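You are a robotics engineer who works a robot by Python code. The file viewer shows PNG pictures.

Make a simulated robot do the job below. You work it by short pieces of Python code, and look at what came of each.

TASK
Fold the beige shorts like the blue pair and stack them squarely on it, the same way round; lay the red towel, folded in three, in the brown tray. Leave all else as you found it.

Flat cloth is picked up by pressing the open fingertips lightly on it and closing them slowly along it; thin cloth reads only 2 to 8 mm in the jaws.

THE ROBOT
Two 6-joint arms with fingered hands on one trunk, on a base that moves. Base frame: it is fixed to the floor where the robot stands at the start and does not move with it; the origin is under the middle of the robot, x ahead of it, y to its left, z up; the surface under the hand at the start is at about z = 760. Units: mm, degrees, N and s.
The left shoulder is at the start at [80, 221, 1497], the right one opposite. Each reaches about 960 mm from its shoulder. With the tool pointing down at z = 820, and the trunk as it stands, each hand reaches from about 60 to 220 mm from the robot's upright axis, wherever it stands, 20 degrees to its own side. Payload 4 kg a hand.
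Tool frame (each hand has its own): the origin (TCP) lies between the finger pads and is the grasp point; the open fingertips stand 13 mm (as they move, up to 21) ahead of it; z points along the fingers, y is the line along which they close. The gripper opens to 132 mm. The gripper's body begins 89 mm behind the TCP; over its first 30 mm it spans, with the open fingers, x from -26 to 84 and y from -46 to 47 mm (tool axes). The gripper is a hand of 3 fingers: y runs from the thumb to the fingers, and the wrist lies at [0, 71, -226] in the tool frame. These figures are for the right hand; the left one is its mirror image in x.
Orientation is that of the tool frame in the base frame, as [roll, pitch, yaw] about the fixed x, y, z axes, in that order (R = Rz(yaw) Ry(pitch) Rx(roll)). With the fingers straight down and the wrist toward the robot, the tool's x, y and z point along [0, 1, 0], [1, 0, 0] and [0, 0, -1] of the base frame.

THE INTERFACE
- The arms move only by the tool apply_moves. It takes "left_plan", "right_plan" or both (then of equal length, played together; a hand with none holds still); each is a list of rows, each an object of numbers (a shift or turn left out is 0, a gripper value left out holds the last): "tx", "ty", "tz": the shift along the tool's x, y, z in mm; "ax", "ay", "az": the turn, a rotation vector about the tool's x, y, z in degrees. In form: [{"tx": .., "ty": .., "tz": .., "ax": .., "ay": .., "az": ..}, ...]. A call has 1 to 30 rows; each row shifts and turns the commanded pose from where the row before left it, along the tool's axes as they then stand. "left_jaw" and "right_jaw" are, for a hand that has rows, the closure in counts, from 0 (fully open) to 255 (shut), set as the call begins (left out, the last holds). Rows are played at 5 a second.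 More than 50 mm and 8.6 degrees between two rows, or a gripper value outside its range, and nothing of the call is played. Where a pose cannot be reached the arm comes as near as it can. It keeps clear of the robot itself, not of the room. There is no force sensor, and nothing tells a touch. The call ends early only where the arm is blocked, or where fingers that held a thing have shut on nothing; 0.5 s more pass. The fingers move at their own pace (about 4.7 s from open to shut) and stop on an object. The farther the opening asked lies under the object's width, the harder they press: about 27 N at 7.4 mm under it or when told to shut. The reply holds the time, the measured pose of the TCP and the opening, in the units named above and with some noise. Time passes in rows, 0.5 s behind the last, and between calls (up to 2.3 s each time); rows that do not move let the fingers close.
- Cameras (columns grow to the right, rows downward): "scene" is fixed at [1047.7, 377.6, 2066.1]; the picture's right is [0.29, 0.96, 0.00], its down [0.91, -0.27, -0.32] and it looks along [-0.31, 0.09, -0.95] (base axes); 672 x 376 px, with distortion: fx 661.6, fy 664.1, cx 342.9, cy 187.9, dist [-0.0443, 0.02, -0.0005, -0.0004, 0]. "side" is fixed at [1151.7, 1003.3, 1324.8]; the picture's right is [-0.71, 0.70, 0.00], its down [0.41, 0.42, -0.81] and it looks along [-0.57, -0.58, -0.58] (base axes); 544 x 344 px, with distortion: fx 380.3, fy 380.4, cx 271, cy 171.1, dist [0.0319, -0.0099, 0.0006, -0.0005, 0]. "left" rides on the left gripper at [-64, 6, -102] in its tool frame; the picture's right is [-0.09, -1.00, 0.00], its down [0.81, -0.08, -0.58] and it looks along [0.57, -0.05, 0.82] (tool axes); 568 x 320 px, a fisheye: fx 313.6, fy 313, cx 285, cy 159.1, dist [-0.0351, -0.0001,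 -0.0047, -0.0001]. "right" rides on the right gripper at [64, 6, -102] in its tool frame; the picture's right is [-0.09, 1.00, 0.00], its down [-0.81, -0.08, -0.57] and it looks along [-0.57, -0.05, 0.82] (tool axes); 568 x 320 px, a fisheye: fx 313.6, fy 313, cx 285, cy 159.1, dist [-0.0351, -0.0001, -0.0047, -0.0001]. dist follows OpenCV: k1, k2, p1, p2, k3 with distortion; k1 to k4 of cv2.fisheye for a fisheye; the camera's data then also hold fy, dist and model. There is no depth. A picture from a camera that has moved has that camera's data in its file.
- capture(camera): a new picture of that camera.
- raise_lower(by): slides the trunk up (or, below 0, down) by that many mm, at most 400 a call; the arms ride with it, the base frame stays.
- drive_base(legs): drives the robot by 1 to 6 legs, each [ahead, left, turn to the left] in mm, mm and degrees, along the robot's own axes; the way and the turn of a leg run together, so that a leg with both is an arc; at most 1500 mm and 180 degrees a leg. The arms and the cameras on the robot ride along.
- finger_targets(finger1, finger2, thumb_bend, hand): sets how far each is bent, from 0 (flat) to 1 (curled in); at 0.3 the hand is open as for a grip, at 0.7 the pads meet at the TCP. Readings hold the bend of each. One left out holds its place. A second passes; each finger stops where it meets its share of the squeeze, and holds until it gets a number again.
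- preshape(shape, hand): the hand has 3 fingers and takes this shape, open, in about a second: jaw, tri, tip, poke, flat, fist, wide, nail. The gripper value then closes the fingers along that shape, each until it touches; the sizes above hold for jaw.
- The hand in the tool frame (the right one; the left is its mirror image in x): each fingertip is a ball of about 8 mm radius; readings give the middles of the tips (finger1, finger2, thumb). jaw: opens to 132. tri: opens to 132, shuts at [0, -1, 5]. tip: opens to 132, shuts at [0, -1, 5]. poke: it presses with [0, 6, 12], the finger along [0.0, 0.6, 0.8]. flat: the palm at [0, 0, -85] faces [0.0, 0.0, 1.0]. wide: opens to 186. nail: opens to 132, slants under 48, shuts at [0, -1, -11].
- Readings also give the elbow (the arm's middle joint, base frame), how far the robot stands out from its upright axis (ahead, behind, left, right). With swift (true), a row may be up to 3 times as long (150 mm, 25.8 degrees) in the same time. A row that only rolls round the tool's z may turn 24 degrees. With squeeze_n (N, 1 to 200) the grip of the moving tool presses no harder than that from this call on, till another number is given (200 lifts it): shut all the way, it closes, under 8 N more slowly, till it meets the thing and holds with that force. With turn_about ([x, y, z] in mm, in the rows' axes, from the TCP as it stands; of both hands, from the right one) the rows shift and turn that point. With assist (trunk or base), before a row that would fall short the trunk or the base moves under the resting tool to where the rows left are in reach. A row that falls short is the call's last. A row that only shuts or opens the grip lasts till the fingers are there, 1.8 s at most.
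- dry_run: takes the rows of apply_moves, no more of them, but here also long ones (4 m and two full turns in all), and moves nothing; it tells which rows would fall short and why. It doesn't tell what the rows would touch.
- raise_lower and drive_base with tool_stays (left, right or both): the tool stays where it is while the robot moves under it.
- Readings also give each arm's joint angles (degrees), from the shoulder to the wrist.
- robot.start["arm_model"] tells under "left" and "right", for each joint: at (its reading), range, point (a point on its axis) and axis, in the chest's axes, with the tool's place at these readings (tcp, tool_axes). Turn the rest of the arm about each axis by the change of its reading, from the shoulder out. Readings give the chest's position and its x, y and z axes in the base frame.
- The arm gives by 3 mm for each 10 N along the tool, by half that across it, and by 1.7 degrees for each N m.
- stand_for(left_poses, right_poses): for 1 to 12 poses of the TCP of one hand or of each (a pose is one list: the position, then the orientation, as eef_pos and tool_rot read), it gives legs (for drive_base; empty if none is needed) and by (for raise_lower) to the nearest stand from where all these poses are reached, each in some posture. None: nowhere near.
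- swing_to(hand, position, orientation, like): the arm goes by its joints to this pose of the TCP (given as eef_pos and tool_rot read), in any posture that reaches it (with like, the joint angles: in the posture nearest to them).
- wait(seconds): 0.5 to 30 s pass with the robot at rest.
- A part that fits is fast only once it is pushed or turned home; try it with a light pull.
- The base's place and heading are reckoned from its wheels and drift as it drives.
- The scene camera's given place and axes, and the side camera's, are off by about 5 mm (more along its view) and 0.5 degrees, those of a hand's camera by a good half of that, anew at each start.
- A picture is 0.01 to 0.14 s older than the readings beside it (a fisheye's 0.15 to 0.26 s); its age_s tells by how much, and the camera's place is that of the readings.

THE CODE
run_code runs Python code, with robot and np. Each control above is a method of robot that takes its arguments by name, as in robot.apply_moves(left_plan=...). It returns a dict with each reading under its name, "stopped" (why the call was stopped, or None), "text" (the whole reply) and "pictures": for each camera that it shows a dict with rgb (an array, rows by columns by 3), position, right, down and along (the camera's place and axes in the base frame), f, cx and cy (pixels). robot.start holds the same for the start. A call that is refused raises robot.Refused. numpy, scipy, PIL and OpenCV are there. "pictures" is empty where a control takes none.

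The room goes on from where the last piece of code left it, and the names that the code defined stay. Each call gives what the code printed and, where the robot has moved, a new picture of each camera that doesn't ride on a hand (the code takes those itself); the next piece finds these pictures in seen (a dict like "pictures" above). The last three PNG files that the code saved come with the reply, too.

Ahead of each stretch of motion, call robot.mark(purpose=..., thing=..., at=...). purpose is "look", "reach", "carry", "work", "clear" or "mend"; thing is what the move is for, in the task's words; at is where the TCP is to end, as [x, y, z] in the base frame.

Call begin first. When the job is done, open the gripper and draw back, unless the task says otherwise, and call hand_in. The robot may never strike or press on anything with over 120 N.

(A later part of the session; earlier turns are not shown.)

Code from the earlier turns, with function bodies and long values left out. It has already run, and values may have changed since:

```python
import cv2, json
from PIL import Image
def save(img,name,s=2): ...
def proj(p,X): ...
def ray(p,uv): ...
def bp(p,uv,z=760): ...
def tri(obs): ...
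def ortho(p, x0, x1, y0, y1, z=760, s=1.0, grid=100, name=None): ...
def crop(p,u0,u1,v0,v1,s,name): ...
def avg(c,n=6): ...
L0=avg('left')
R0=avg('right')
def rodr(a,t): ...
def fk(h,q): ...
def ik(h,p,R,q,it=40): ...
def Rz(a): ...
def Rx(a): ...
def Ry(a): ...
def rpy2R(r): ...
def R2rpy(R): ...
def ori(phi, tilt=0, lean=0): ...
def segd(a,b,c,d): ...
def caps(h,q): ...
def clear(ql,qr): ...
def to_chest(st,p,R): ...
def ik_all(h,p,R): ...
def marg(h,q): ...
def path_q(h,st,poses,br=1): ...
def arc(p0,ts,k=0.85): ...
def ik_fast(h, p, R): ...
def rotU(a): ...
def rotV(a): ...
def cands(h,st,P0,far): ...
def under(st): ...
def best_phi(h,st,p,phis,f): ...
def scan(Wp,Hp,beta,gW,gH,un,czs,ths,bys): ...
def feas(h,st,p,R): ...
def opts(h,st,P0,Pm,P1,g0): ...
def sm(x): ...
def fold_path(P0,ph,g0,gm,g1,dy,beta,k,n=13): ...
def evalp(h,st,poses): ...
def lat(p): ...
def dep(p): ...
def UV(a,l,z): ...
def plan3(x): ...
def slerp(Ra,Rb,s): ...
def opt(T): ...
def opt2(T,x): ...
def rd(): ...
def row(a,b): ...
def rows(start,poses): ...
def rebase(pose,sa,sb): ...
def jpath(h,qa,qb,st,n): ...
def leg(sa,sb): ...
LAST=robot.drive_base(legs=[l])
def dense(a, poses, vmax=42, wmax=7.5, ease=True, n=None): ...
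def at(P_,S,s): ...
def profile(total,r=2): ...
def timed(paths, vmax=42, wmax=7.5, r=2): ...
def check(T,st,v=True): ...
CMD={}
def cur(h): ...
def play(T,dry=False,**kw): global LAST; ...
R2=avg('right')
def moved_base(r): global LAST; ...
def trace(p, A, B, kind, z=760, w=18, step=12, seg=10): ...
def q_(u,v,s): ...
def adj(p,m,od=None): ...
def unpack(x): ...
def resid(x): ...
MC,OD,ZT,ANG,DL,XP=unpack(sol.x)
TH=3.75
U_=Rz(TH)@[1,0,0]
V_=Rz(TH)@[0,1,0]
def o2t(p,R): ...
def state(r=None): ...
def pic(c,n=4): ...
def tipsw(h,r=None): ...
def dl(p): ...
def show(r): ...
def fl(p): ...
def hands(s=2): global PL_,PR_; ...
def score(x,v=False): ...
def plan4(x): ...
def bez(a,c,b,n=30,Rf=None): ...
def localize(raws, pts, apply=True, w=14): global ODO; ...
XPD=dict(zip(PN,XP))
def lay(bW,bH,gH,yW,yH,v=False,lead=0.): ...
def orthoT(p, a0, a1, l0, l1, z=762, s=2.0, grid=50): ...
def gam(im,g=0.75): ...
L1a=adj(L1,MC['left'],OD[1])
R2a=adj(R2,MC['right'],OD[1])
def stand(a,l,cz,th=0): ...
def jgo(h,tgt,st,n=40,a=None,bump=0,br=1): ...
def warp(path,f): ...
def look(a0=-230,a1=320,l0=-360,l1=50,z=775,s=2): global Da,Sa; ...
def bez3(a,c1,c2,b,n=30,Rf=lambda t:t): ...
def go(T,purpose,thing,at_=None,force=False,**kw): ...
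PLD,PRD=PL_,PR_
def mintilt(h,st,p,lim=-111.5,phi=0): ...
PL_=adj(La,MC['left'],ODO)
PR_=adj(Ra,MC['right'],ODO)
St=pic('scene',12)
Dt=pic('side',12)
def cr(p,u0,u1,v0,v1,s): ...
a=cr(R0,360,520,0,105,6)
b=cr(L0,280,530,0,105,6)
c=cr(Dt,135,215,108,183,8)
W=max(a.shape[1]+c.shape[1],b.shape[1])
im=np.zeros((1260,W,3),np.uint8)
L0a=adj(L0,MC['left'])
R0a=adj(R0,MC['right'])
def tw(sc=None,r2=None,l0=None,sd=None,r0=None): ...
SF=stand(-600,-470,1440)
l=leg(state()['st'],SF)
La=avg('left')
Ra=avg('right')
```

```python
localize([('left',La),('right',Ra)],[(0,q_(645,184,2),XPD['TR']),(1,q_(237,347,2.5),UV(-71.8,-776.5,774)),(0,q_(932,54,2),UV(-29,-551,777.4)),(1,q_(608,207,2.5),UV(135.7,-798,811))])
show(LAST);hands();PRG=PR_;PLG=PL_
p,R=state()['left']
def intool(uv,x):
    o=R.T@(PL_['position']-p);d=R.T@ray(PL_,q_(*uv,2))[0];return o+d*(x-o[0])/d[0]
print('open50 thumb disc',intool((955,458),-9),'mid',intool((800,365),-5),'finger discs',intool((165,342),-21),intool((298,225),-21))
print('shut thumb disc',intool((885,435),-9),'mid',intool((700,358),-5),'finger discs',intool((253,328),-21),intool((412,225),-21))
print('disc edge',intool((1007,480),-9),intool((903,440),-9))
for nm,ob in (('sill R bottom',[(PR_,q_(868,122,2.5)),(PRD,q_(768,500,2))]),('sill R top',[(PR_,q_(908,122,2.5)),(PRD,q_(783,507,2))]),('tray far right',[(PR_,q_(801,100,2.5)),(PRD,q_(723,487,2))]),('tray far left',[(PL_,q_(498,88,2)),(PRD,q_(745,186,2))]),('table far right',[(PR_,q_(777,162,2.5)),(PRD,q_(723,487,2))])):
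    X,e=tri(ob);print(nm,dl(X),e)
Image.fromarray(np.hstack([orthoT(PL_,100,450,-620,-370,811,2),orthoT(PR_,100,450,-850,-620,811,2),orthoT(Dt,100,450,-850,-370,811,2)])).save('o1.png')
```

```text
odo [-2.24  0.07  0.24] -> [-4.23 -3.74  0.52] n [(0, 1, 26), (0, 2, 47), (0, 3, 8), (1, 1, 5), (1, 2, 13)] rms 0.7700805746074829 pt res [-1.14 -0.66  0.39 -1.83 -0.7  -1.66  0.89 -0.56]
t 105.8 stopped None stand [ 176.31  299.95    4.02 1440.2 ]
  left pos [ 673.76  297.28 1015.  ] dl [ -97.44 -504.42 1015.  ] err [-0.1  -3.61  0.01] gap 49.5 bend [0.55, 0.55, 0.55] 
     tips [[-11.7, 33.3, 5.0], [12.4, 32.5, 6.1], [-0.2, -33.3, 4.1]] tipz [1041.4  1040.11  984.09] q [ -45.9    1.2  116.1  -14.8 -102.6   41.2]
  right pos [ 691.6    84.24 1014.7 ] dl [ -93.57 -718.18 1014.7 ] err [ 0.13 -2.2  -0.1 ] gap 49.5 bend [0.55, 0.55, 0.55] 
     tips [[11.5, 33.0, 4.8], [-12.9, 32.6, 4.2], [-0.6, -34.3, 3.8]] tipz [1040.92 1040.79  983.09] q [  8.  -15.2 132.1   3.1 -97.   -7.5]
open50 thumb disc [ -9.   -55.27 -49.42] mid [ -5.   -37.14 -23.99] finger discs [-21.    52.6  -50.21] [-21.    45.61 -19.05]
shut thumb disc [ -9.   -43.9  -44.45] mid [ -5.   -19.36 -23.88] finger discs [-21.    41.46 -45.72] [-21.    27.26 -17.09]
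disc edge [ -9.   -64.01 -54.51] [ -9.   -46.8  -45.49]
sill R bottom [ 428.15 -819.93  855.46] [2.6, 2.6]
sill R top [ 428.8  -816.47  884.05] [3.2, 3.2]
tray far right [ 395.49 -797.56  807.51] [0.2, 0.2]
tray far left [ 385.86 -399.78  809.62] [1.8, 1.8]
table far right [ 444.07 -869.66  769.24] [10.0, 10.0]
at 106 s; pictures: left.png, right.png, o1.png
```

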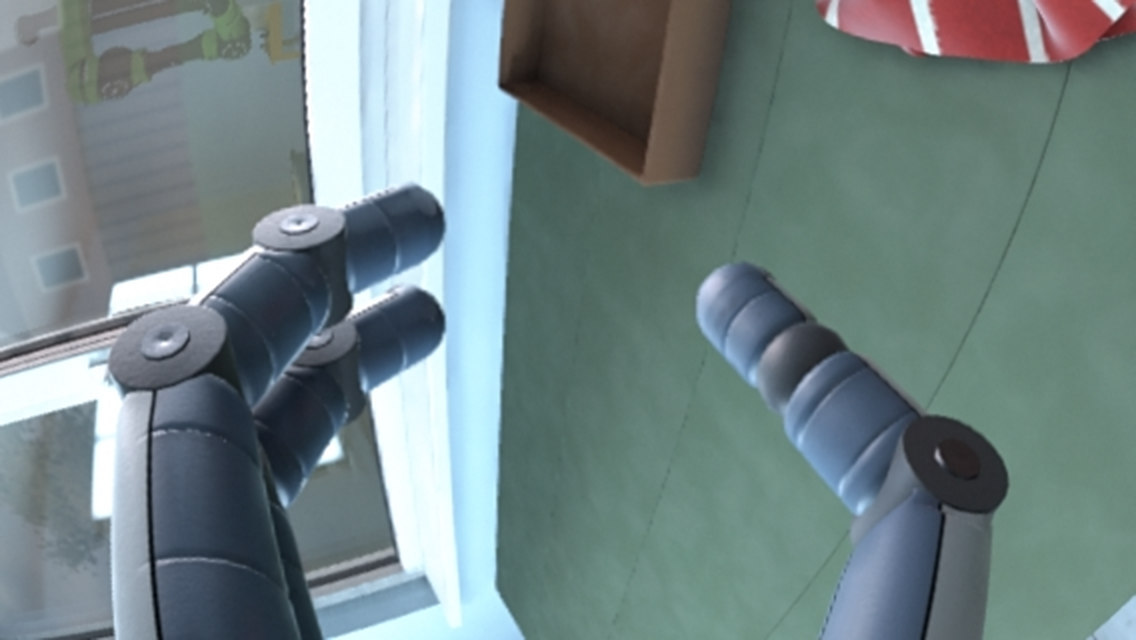

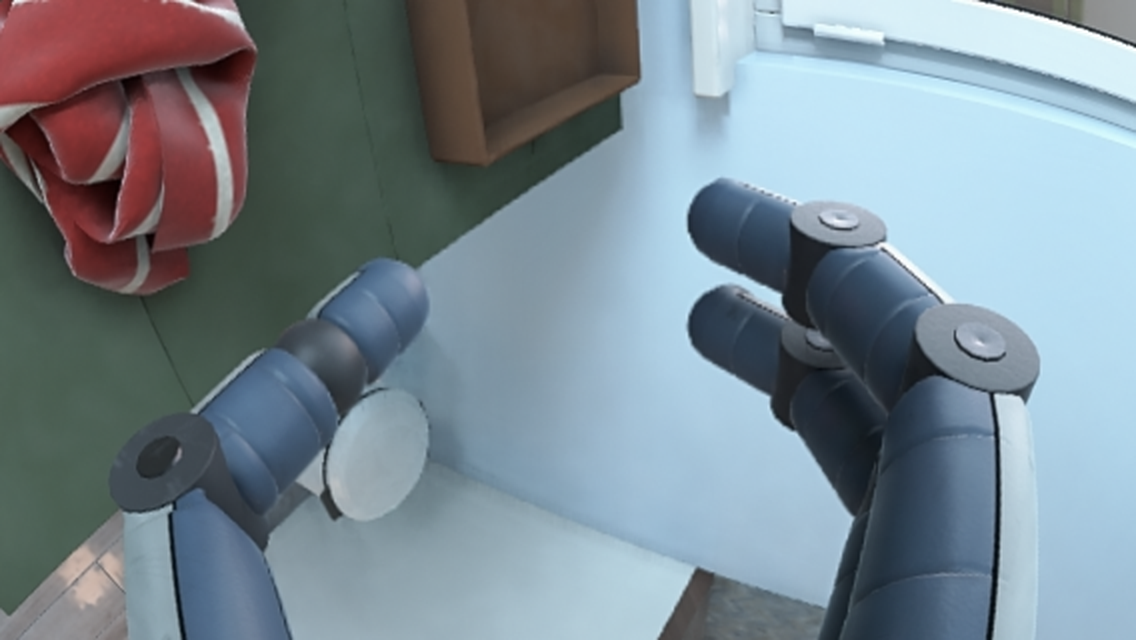

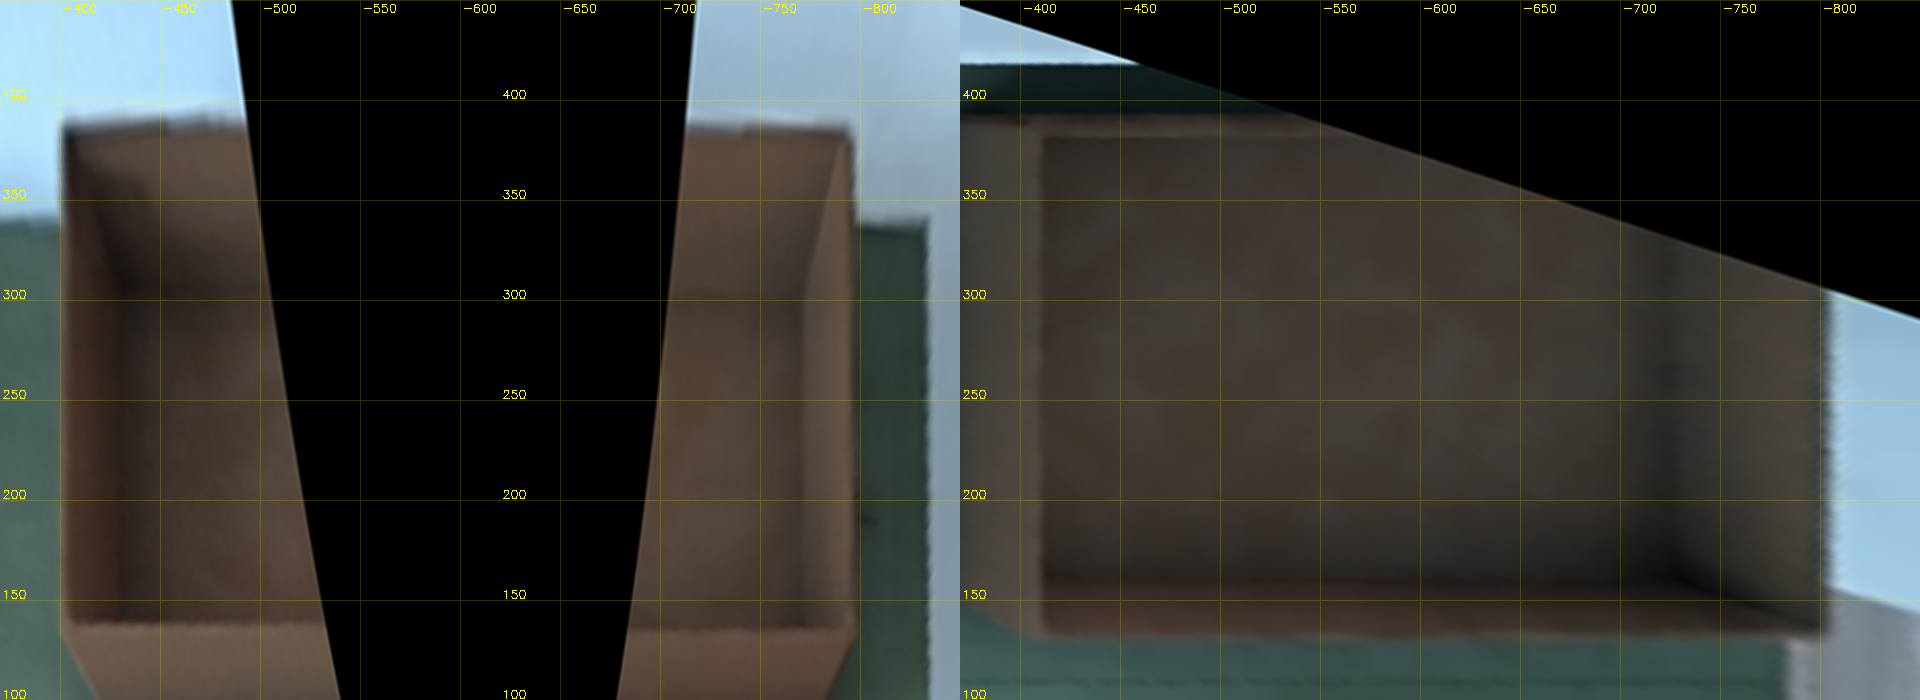

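```python
CMD.clear();SF=state()['st']
RA=ori(TH+15,60);fa=Rz(15)@U_
GA=UV(-133,-653,813)
pre=GA-52*fa
a=cur('left');pl=bez3(a,a[0]+(pre-a[0])*[.5,.4,.1],pre-25*fa+[0,0,70],(pre,RA))
a=cur('right');e=(UV(-110,-925,1000),ori(TH+5,60));pr=bez3(a,a[0]+(e[0]-a[0])*.5,a[0]+(e[0]-a[0])*.9,e)
T=timed({'left':pl,'right':pr},32,6);check(T,SF)
check({'left':[(GA,RA)],'right':[e]},SF)
if go(T,'reach','red towel',at_=GA,left_jaw=178): hands(2.5)
```

```text
left 12 rows; Lmax 670 margin 12.6 max dq [4.06 3.19 9.18 1.1  4.83 5.59] zmin 813.0 end [-69.26  20.69  55.55 -20.4  -75.04  89.09]
right 12 rows; Lmax 438 margin 13.5 max dq [6.28 1.56 1.74 2.16 0.62 6.03] zmin 1000.0 end [  46.02   -2.62  117.36   15.49 -101.47  -45.87]
clear [22, 28, 36, 45, 31, 15, 1, -7, -8, 3, 16, 25]
left 1 rows; Lmax 676 margin 42.8 max dq 0 zmin 813.0 end [-63.33  22.42  52.89 -20.37 -72.16  83.82]
right 1 rows; Lmax 438 margin 13.5 max dq 0 zmin 1000.0 end [  46.02   -2.62  117.36   15.49 -101.47  -45.87]
clear [61]
t 108.9 stopped None stand [ 176.31  300.05    4.02 1440.2 ]
  left pos [598.69 129.29 812.9 ] dl [-183.34 -667.15  812.9 ] err [-0.07 -0.69 -0.1 ] gap 40.0 bend [0.58, 0.58, 0.58] 
     tips [[-12.1, 27.8, 4.5], [12.2, 28.7, 4.6], [-0.4, -29.0, 4.2]] tipz [834.75 835.56 785.65] q [-69.5  21.3  55.1 -20.9 -75.3  89.2]
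  right pos [ 688.9 -124.2  999.8] dl [-109.9  -925.99  999.8 ] err [ 0.17 -0.98 -0.2 ] gap 49.5 bend [0.55, 0.55, 0.55] 
     tips [[11.5, 33.0, 4.8], [-12.9, 32.6, 4.2], [-0.6, -34.3, 3.8]] tipz [1026.05 1026.    968.15] q [  46.6   -2.4  117.5   15.9 -101.5  -46. ]
at 109 s; pictures: scene, side, left.png, right.png
```

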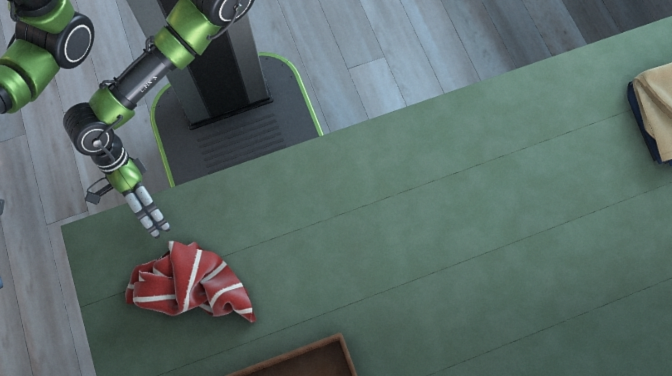

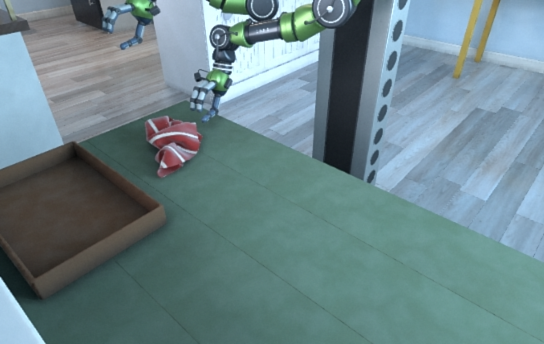

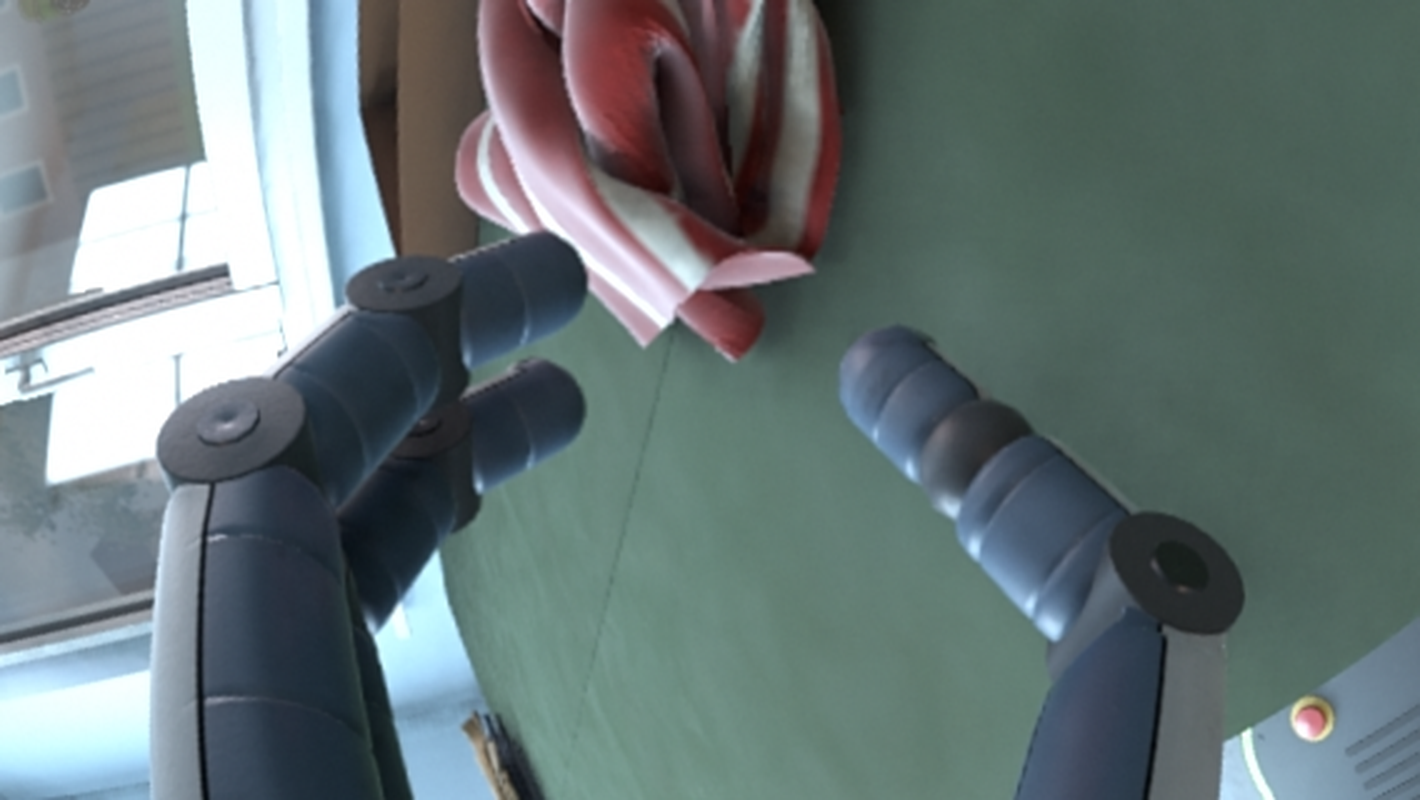

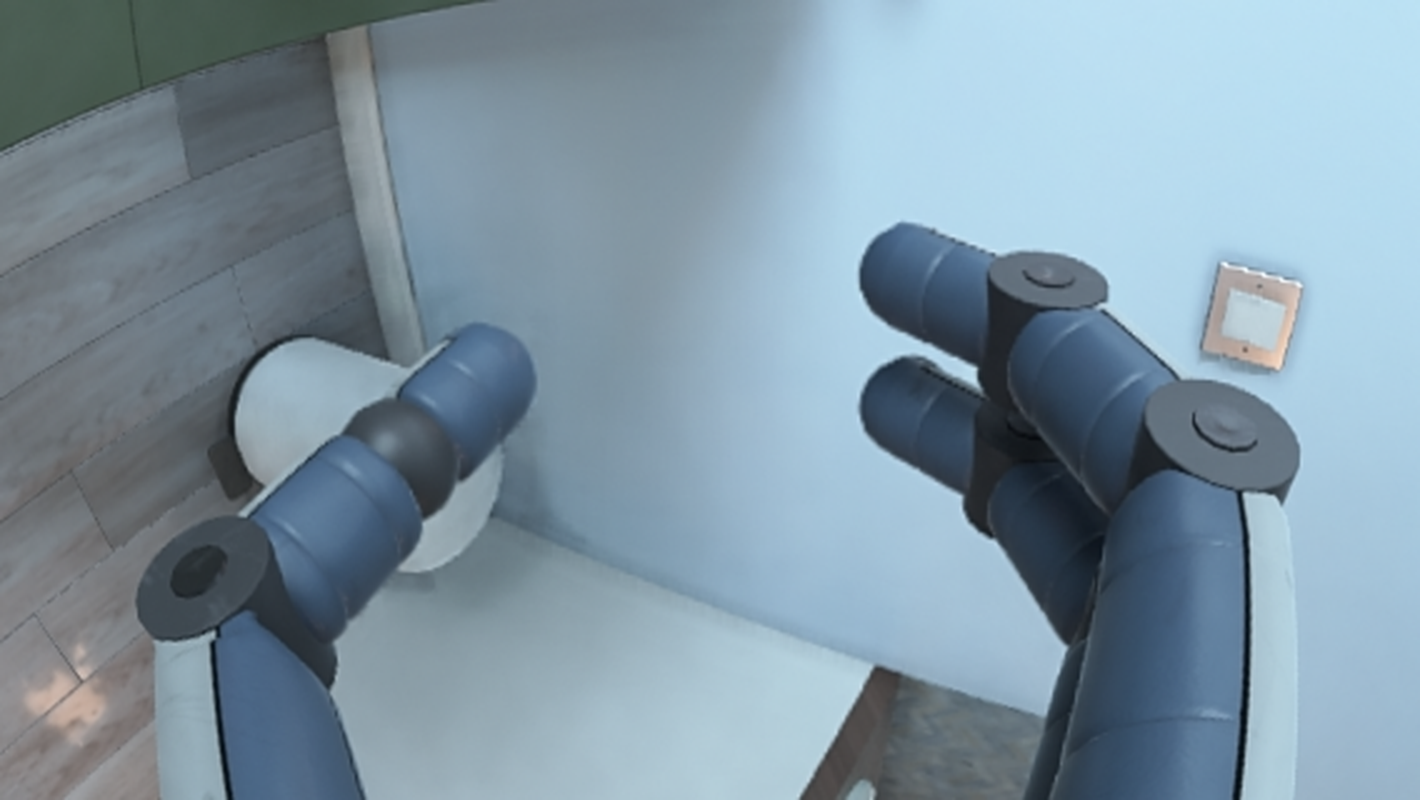

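```python
PL_=pic('left',10)
Image.fromarray(gam(cr(PL_,170,360,0,160,8),0.8)).save('c.png')
for nm,uv,X in (('A',(712,270),UV(-158.3,-662.5,797.3)),('s1',(690,292),UV(-154.9,-654,800)),('s2',(645,345),UV(-123,-608.4,785)),('under',(738,360),UV(-145.2,-615.5,777.6))):
    print(nm,(proj(PL_,X)+.5)*2.5-.5)
o=PL_['position'];d=ray(PL_,q_(815,268,2.5))[0]
for t in range(130,200,10): print(t,dl(o+t*d),(proj(St,o+t*d)-[115,230]+.5)*10,(proj(R2a,o+t*d)-[135,0]+.5)*8,(proj(PRG,o+t*d)+.5)*2.5,(proj(R0a,o+t*d)-[360,0]+.5)*6)
Image.fromarray(gam(cr(PRG,0,140,0,160,7),0.8)).save('d.png')
```

```text
A [724.46 269.42]
s1 [694.25 293.31]
s2 [656.17 331.86]
under [724.96 367.78]
130 [-174.91 -676.13  792.44] [444.79  64.93] [1365.14  256.92] [-60.09 242.51] [-118.72   28.53]
140 [-169.31 -670.31  786.54] [487.79  88.23] [1323.42  283.46] [-53.04 216.86] [-90.1  -19.79]
150 [-163.72 -664.48  780.65] [530.51 111.37] [1283.18  309.32] [-45.76 192.39] [-62.77 -65.67]
160 [-158.12 -658.66  774.75] [572.96 134.36] [1244.36  334.49] [-38.29 169.07] [ -36.7  -109.21]
170 [-152.52 -652.84  768.86] [615.15 157.2 ] [1206.92  358.98] [-30.69 146.85] [ -11.84 -150.51]
180 [-146.92 -647.02  762.96] [657.07 179.89] [1170.82  382.81] [-23.01 125.7 ] [  11.84 -189.66]
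190 [-141.32 -641.19  757.06] [698.73 202.43] [1136.01  405.98] [-15.3  105.57] [  34.4  -226.78]
at 109 s; pictures: c.png, d.png
```

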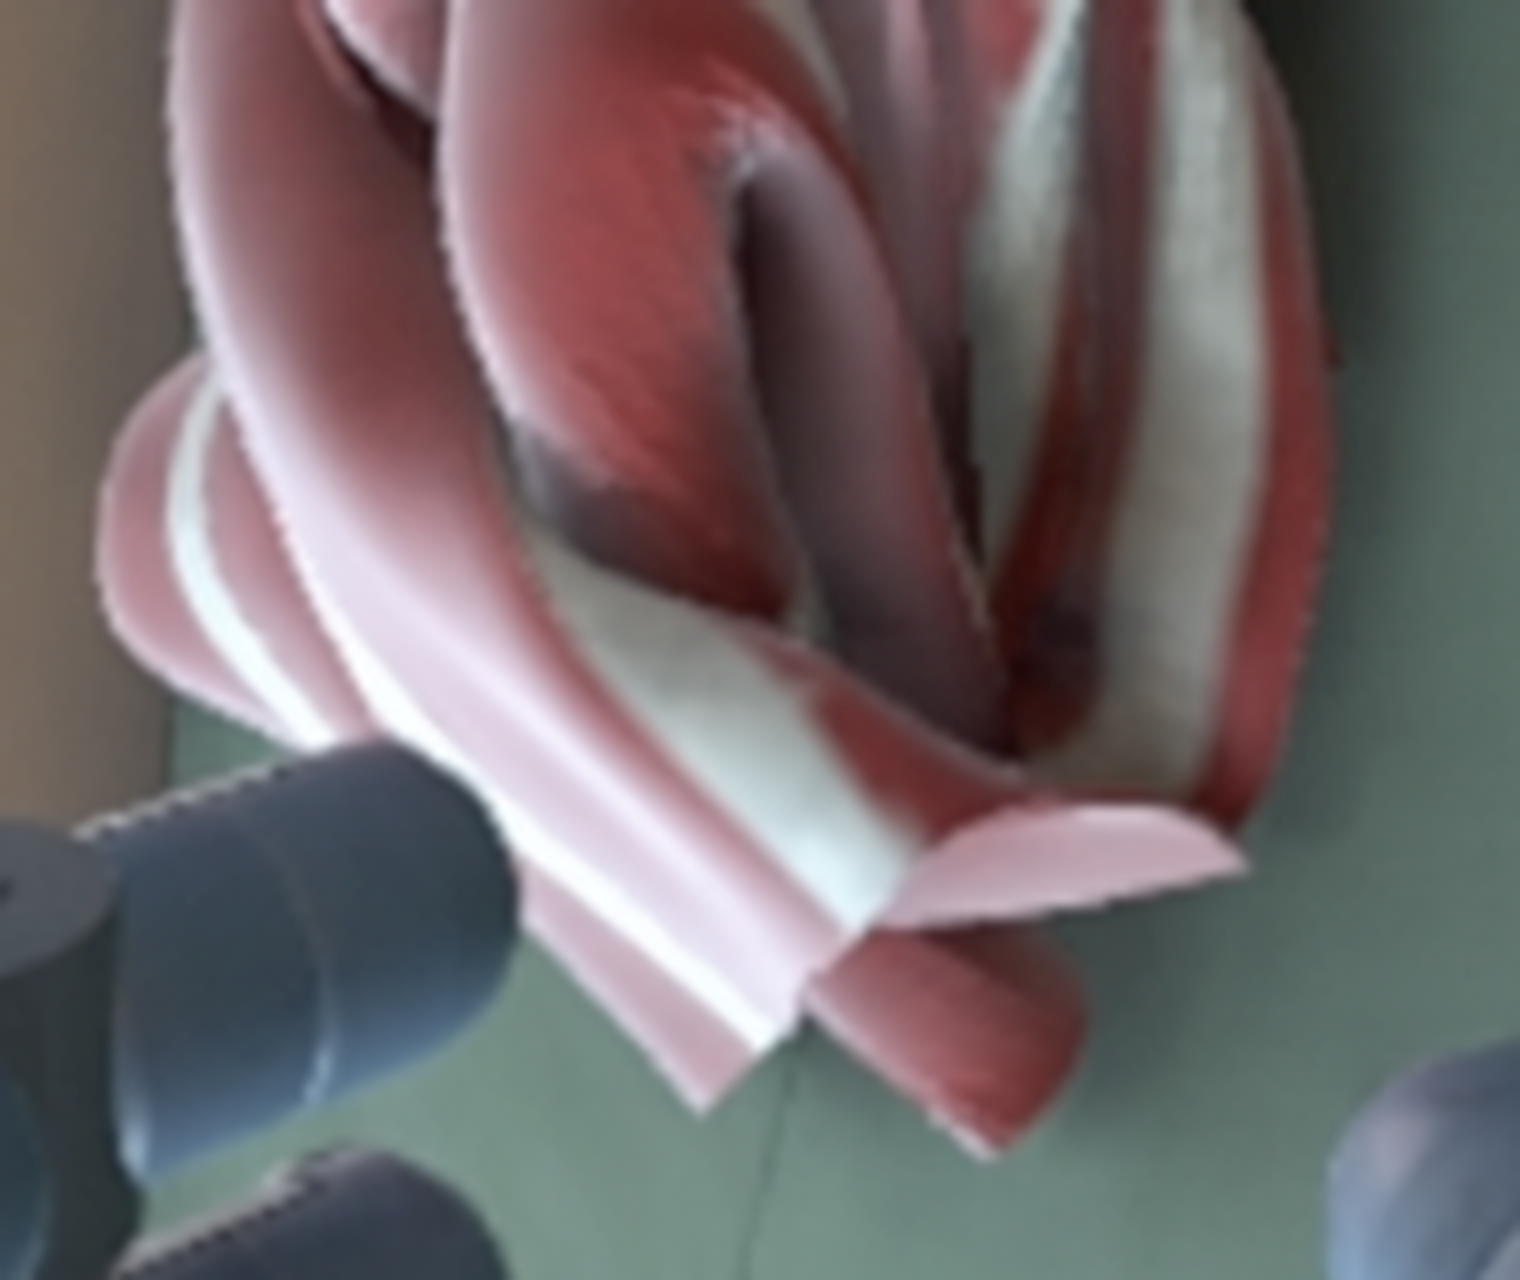

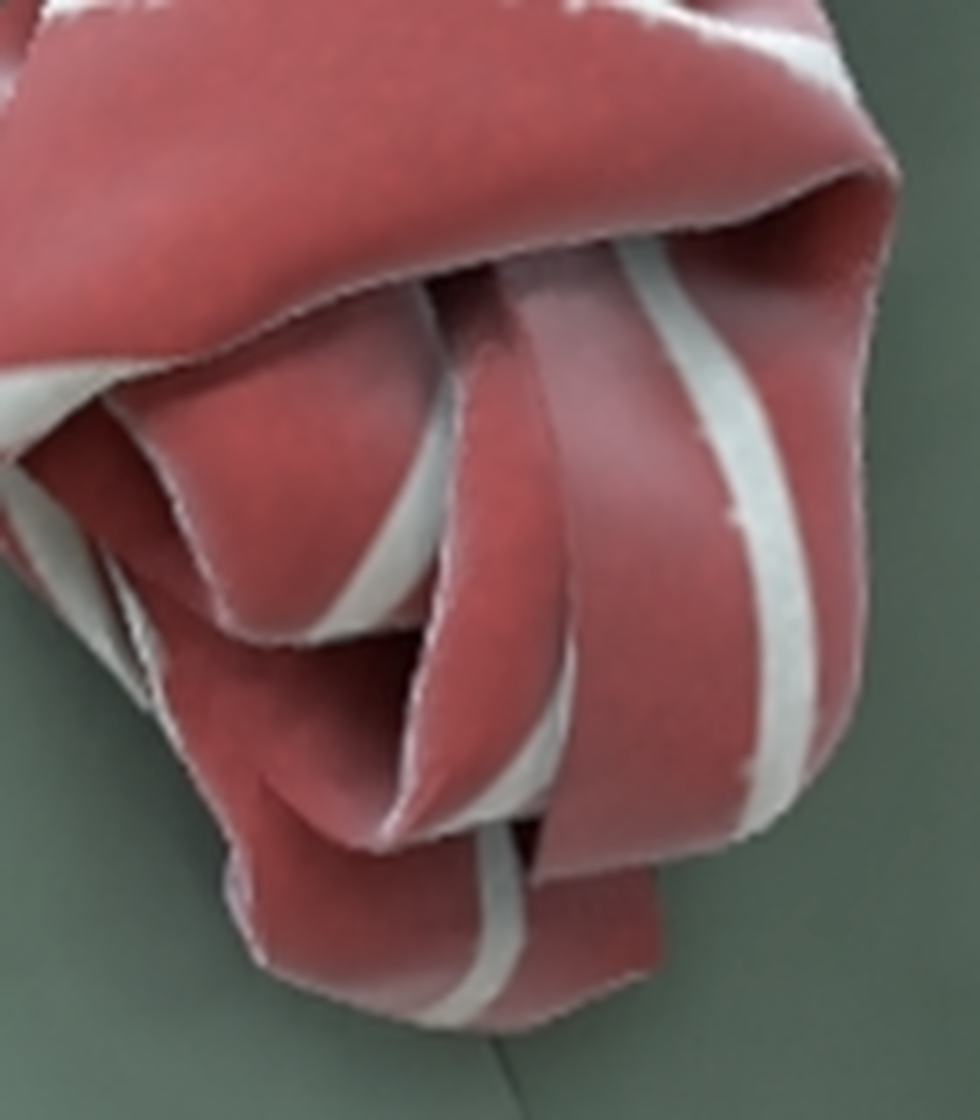

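```python
def tw2(g=None,sc=None,sd=None,r0=None):
    ob=[]
    if g: ob.append((PRG,q_(*g,7)))
    if sc: ob.append((St,q_(*sc,10)+[115,230]))
    if sd: ob.append((Dt,q_(sd[0]-960,sd[1],8)+[135,108]))
    if r0: ob.append((R0a,q_(*r0,6)+[360,0]))
    X,e=tri(ob);return dl(X),e
print('B',tw2((535,885),(195,530),(1222,65),(452,470)))
print('stripe1 at long edge',tw2((762,828),(183,698),(1072,95),(655,522)))
print('short edge cross',tw2((572,640),(298,510),None,(580,325)))
print('fold2 tip',tw2((385,848),(243,402),None,(342,385)))
print('stripe2',tw2((490,822),(243,485),None,(455,412)))
print('stripe3',tw2((345,638),(385,395),None,(385,212)))
print('C',tw2((660,968),(112,738),None,(495,572)))
print('C stripe',tw2((447,1020),(128,560),None,(325,528)))
Image.fromarray(gam(cr(R0,400,500,30,105,14),0.7)).save('c.png')
Image.fromarray(gam(cr(Dt,138,190,110,150,24),0.7)).save('d.png')
```

```text
B (array([-102.7 , -738.31,  814.61]), [4.4, 8.9, 13.7, 1.4])
stripe1 at long edge (array([ -64.64, -751.77,  813.  ]), [1.5, 1.0, 0.6, 2.0])
short edge cross (array([ -87.59, -716.16,  825.57]), [1.7, 3.5, 1.9])
fold2 tip (array([-116.48, -727.85,  810.39]), [1.3, 0.3, 1.1])
stripe2 (array([-100.69, -731.83,  811.96]), [1.3, 0.3, 1.0])
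stripe3 (array([-109.76, -703.05,  806.87]), [1.3, 1.0, 0.6])
C (array([ -72.24, -776.89,  773.36]), [1.0, 0.6, 1.4])
C stripe (array([-105.99, -765.58,  773.03]), [1.8, 0.4, 1.5])
at 109 s; pictures: c.png, d.png
```

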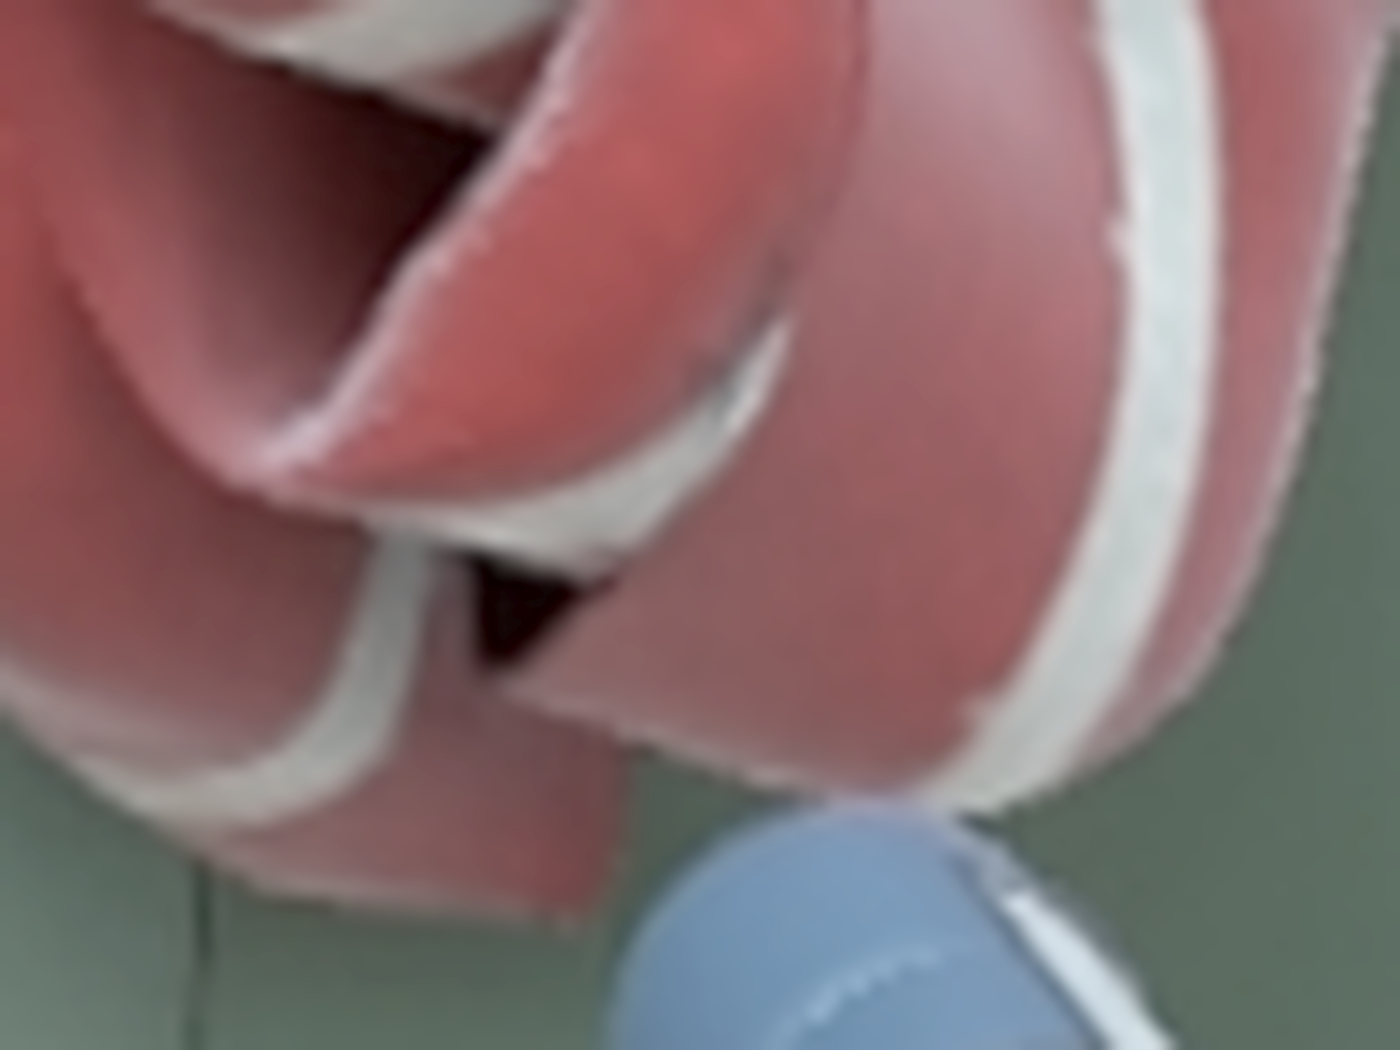

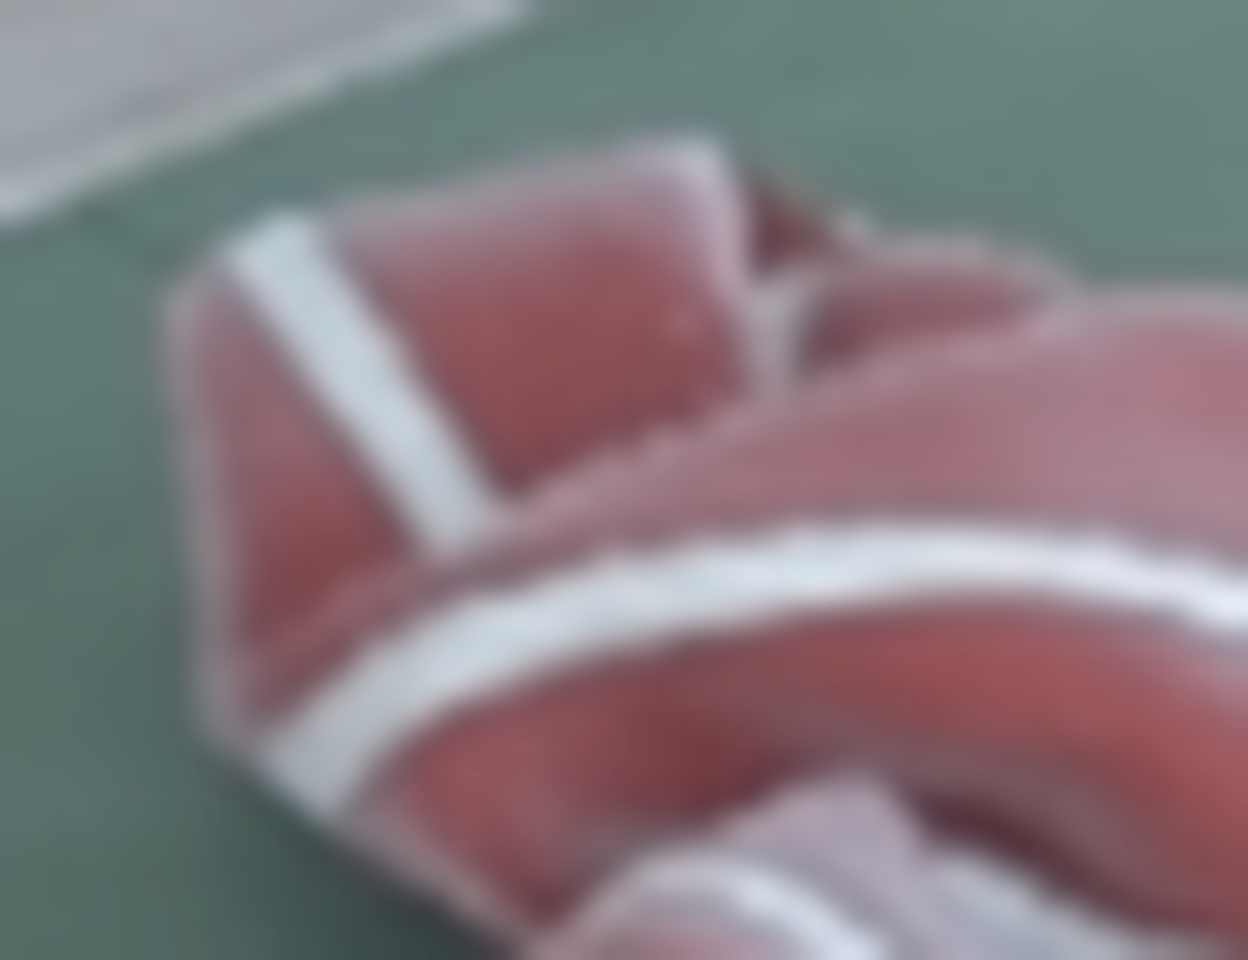

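```python
print('B',tw2((535,885),(195,530),None,(452,470)))
yb=55;RB=ori(TH+yb,60);fb=Rz(yb)@U_
GB=UV(-80,-741,816);pre=GB-62*fb
a=cur('left');eL=(UV(-200,-470,900),ori(TH-25,60));pl=bez3(a,a[0]-30*U_+[0,0,40]+30*V_,eL[0]-60*V_-20*U_,eL)
a=cur('right');pr=bez3(a,a[0]+(pre-a[0])*[.5,.3,.2],pre-25*fb+[0,0,70],(pre,RB))
T=timed({'left':pl,'right':pr},30,6);check(T,SF)
if go(T,'reach','red towel',at_=GB,right_jaw=182):
    PR_=pic('right',10);save(PR_['rgb'],'right.png',2.5);Image.fromarray(gam(cr(PR_,200,390,0,170,7),0.7)).save('c.png')
```

```text
B (array([ -96.96, -743.92,  805.69]), [1.0, 0.1, 1.1])
left 11 rows; Lmax 660 margin 28.5 max dq [ 6.16  5.84 10.14  3.01  2.48 10.52] zmin 817.5 end [-42.63 -23.69 118.52  -5.87 -75.86  17.86]
right 11 rows; Lmax 592 margin 13.8 max dq [1.45 1.86 5.96 0.92 2.46 5.61] zmin 816.0 end [ 37.68   1.43  81.83  19.9  -84.6  -94.51]
clear [20, 14, 11, 14, 28, 51, 81, 115, 152, 176, 188]
t 112.3 stopped None stand [ 176.31  300.05    4.02 1440.2 ]
  left pos [568.91 324.03 899.5 ] dl [-200.32 -470.88  899.5 ] err [-0.26 -0.9  -0.5 ] gap 40.0 bend [0.58, 0.58, 0.58] 
     tips [[-12.1, 27.8, 4.5], [12.2, 28.7, 4.6], [-0.4, -29.0, 4.2]] tipz [921.39 922.12 872.25] q [-43.1 -23.2 118.3  -6.2 -75.8  18.2]
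  right pos [674.79   8.08 816.1 ] dl [-115.32 -793.08  816.1 ] err [ 0.32 -1.27  0.1 ] gap 38.0 bend [0.59, 0.59, 0.58] 
     tips [[11.5, 27.2, 4.7], [-11.8, 25.6, 4.6], [-0.5, -27.6, 4.4]] tipz [837.33 835.95 790.  ] q [ 38.3   1.8  81.8  20.1 -85.  -94.6]
at 112 s; pictures: scene, side, right.png, c.png
```

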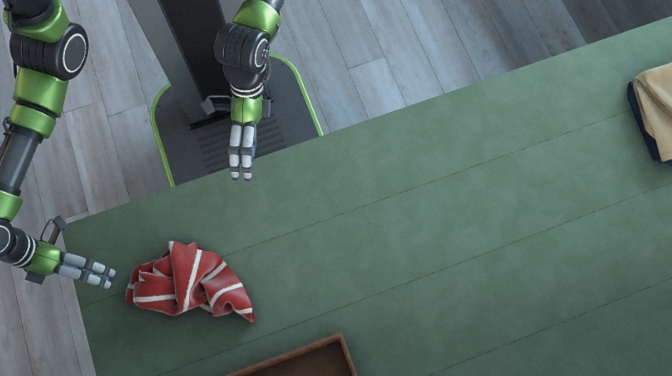

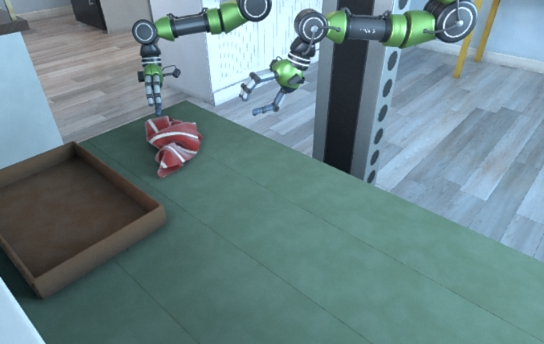

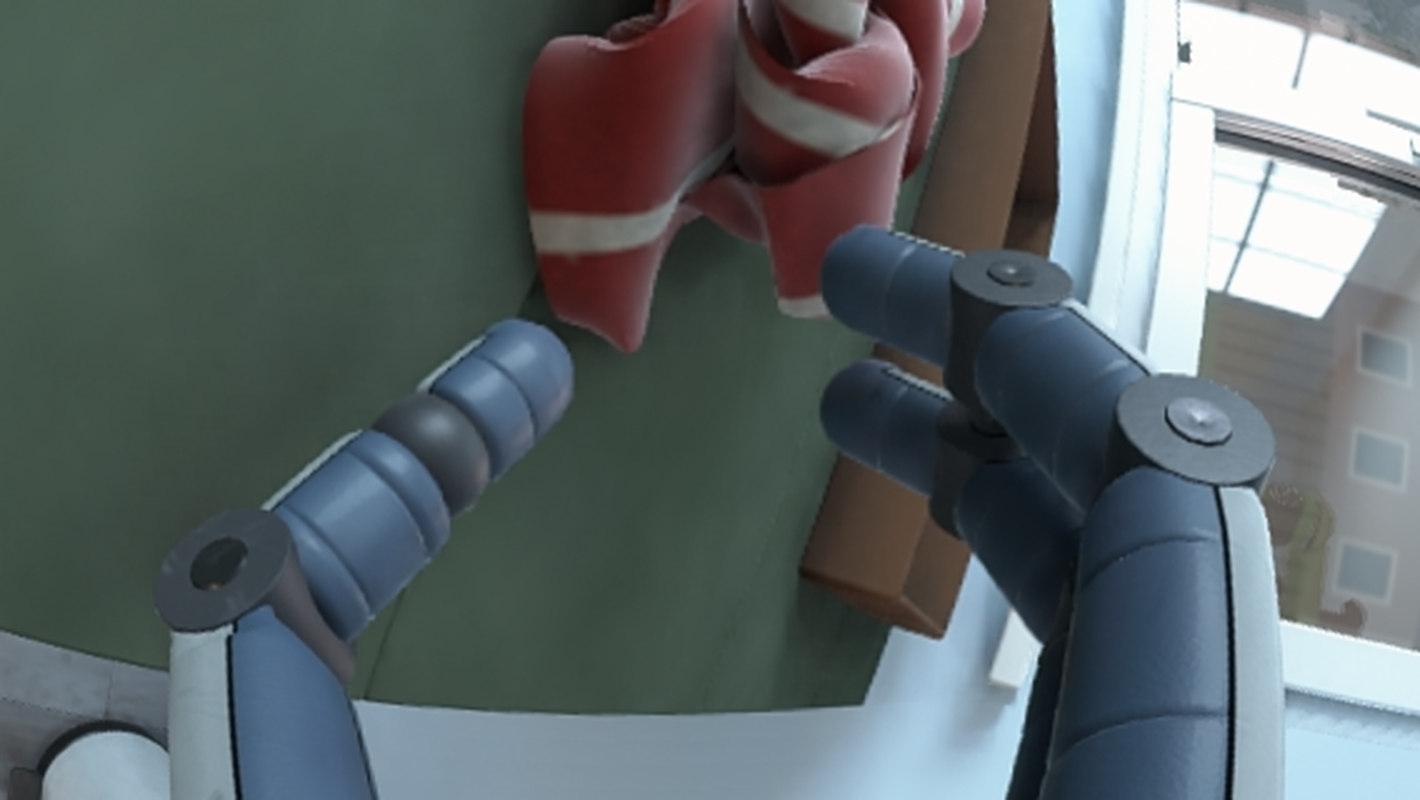

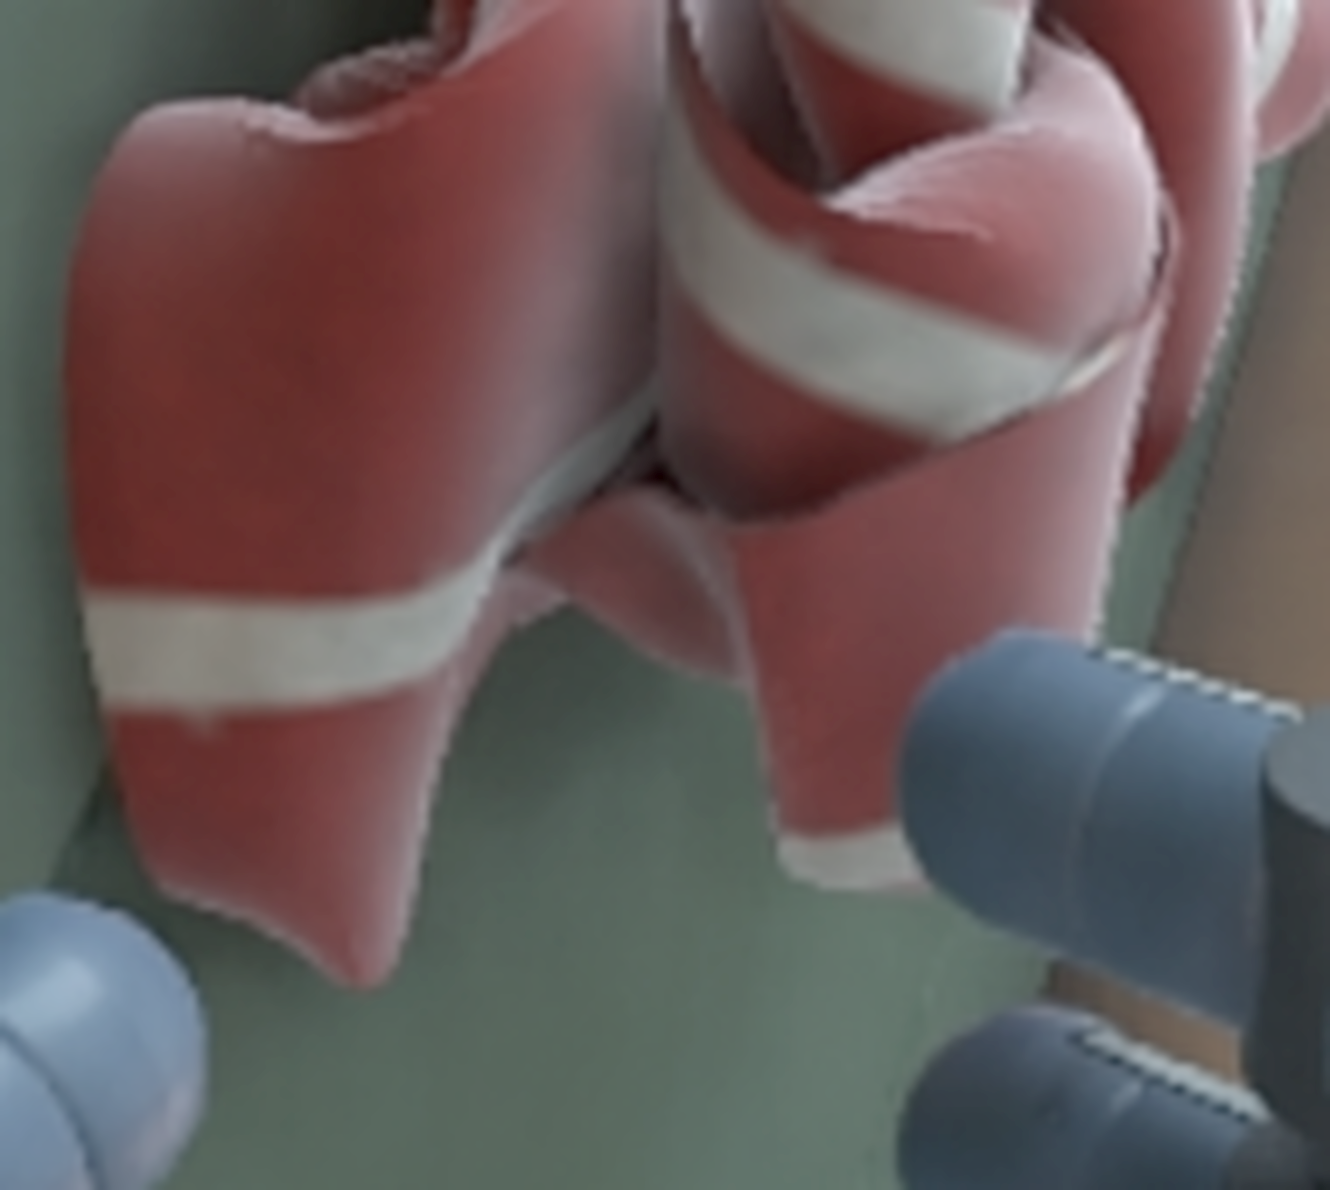

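```python
yb=70;RB=ori(TH+yb,60);fb=Rz(yb)@U_
G1=UV(-77.6,-731.6,822);G2=UV(-81.2,-740.3,822)
a=cur('right');p1=bez3(a,a[0]+[0,0,3]+10*U_,G1-28*fb,(G1,RB),Rf=lambda t:t/0.7)
T={'right':timed({'right':p1},13,4)['right']};check(T,SF)
if go(T,'reach','red towel'):
    PR_=pic('right',6);Image.fromarray(gam(cr(PR_,190,400,20,220,5),0.7)).save('c.png')
    Sa=pic('scene');Image.fromarray(gam(cr(Sa,80,230,230,335,8),0.7)).save('d.png')
```

```text
right 9 rows; Lmax 618 margin 28.3 max dq [1.75 1.71 1.82 0.1  0.59 1.94] zmin 816.5 end [ 27.13   7.99  74.92  19.76 -85.81 -98.78]
clear [187, 188, 190, 191, 191, 190, 187, 185, 184]
t 114.5 stopped None stand [ 176.31  300.05    4.02 1440.2 ]
  left pos [568.71 324.13 899.5 ] dl [-200.51 -470.77  899.5 ] err [-0.46 -0.8  -0.5 ] gap 40.0 bend [0.58, 0.58, 0.58] 
     tips [[-12.1, 27.8, 4.5], [12.2, 28.7, 4.6], [-0.4, -29.0, 4.2]] tipz [921.39 922.12 872.25] q [-43.2 -23.3 118.4  -6.2 -75.8  18.2]
  right pos [708.63  70.29 822.2 ] dl [ -77.49 -733.21  822.2 ] err [ 0.21 -1.6   0.2 ] gap 38.0 bend [0.59, 0.59, 0.58] 
     tips [[11.5, 27.2, 4.7], [-11.8, 25.6, 4.6], [-0.5, -27.6, 4.4]] tipz [843.46 842.08 796.08] q [ 27.8   8.3  75.   19.9 -86.2 -98.9]
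at 114 s; pictures: scene, side, c.png, d.png
```

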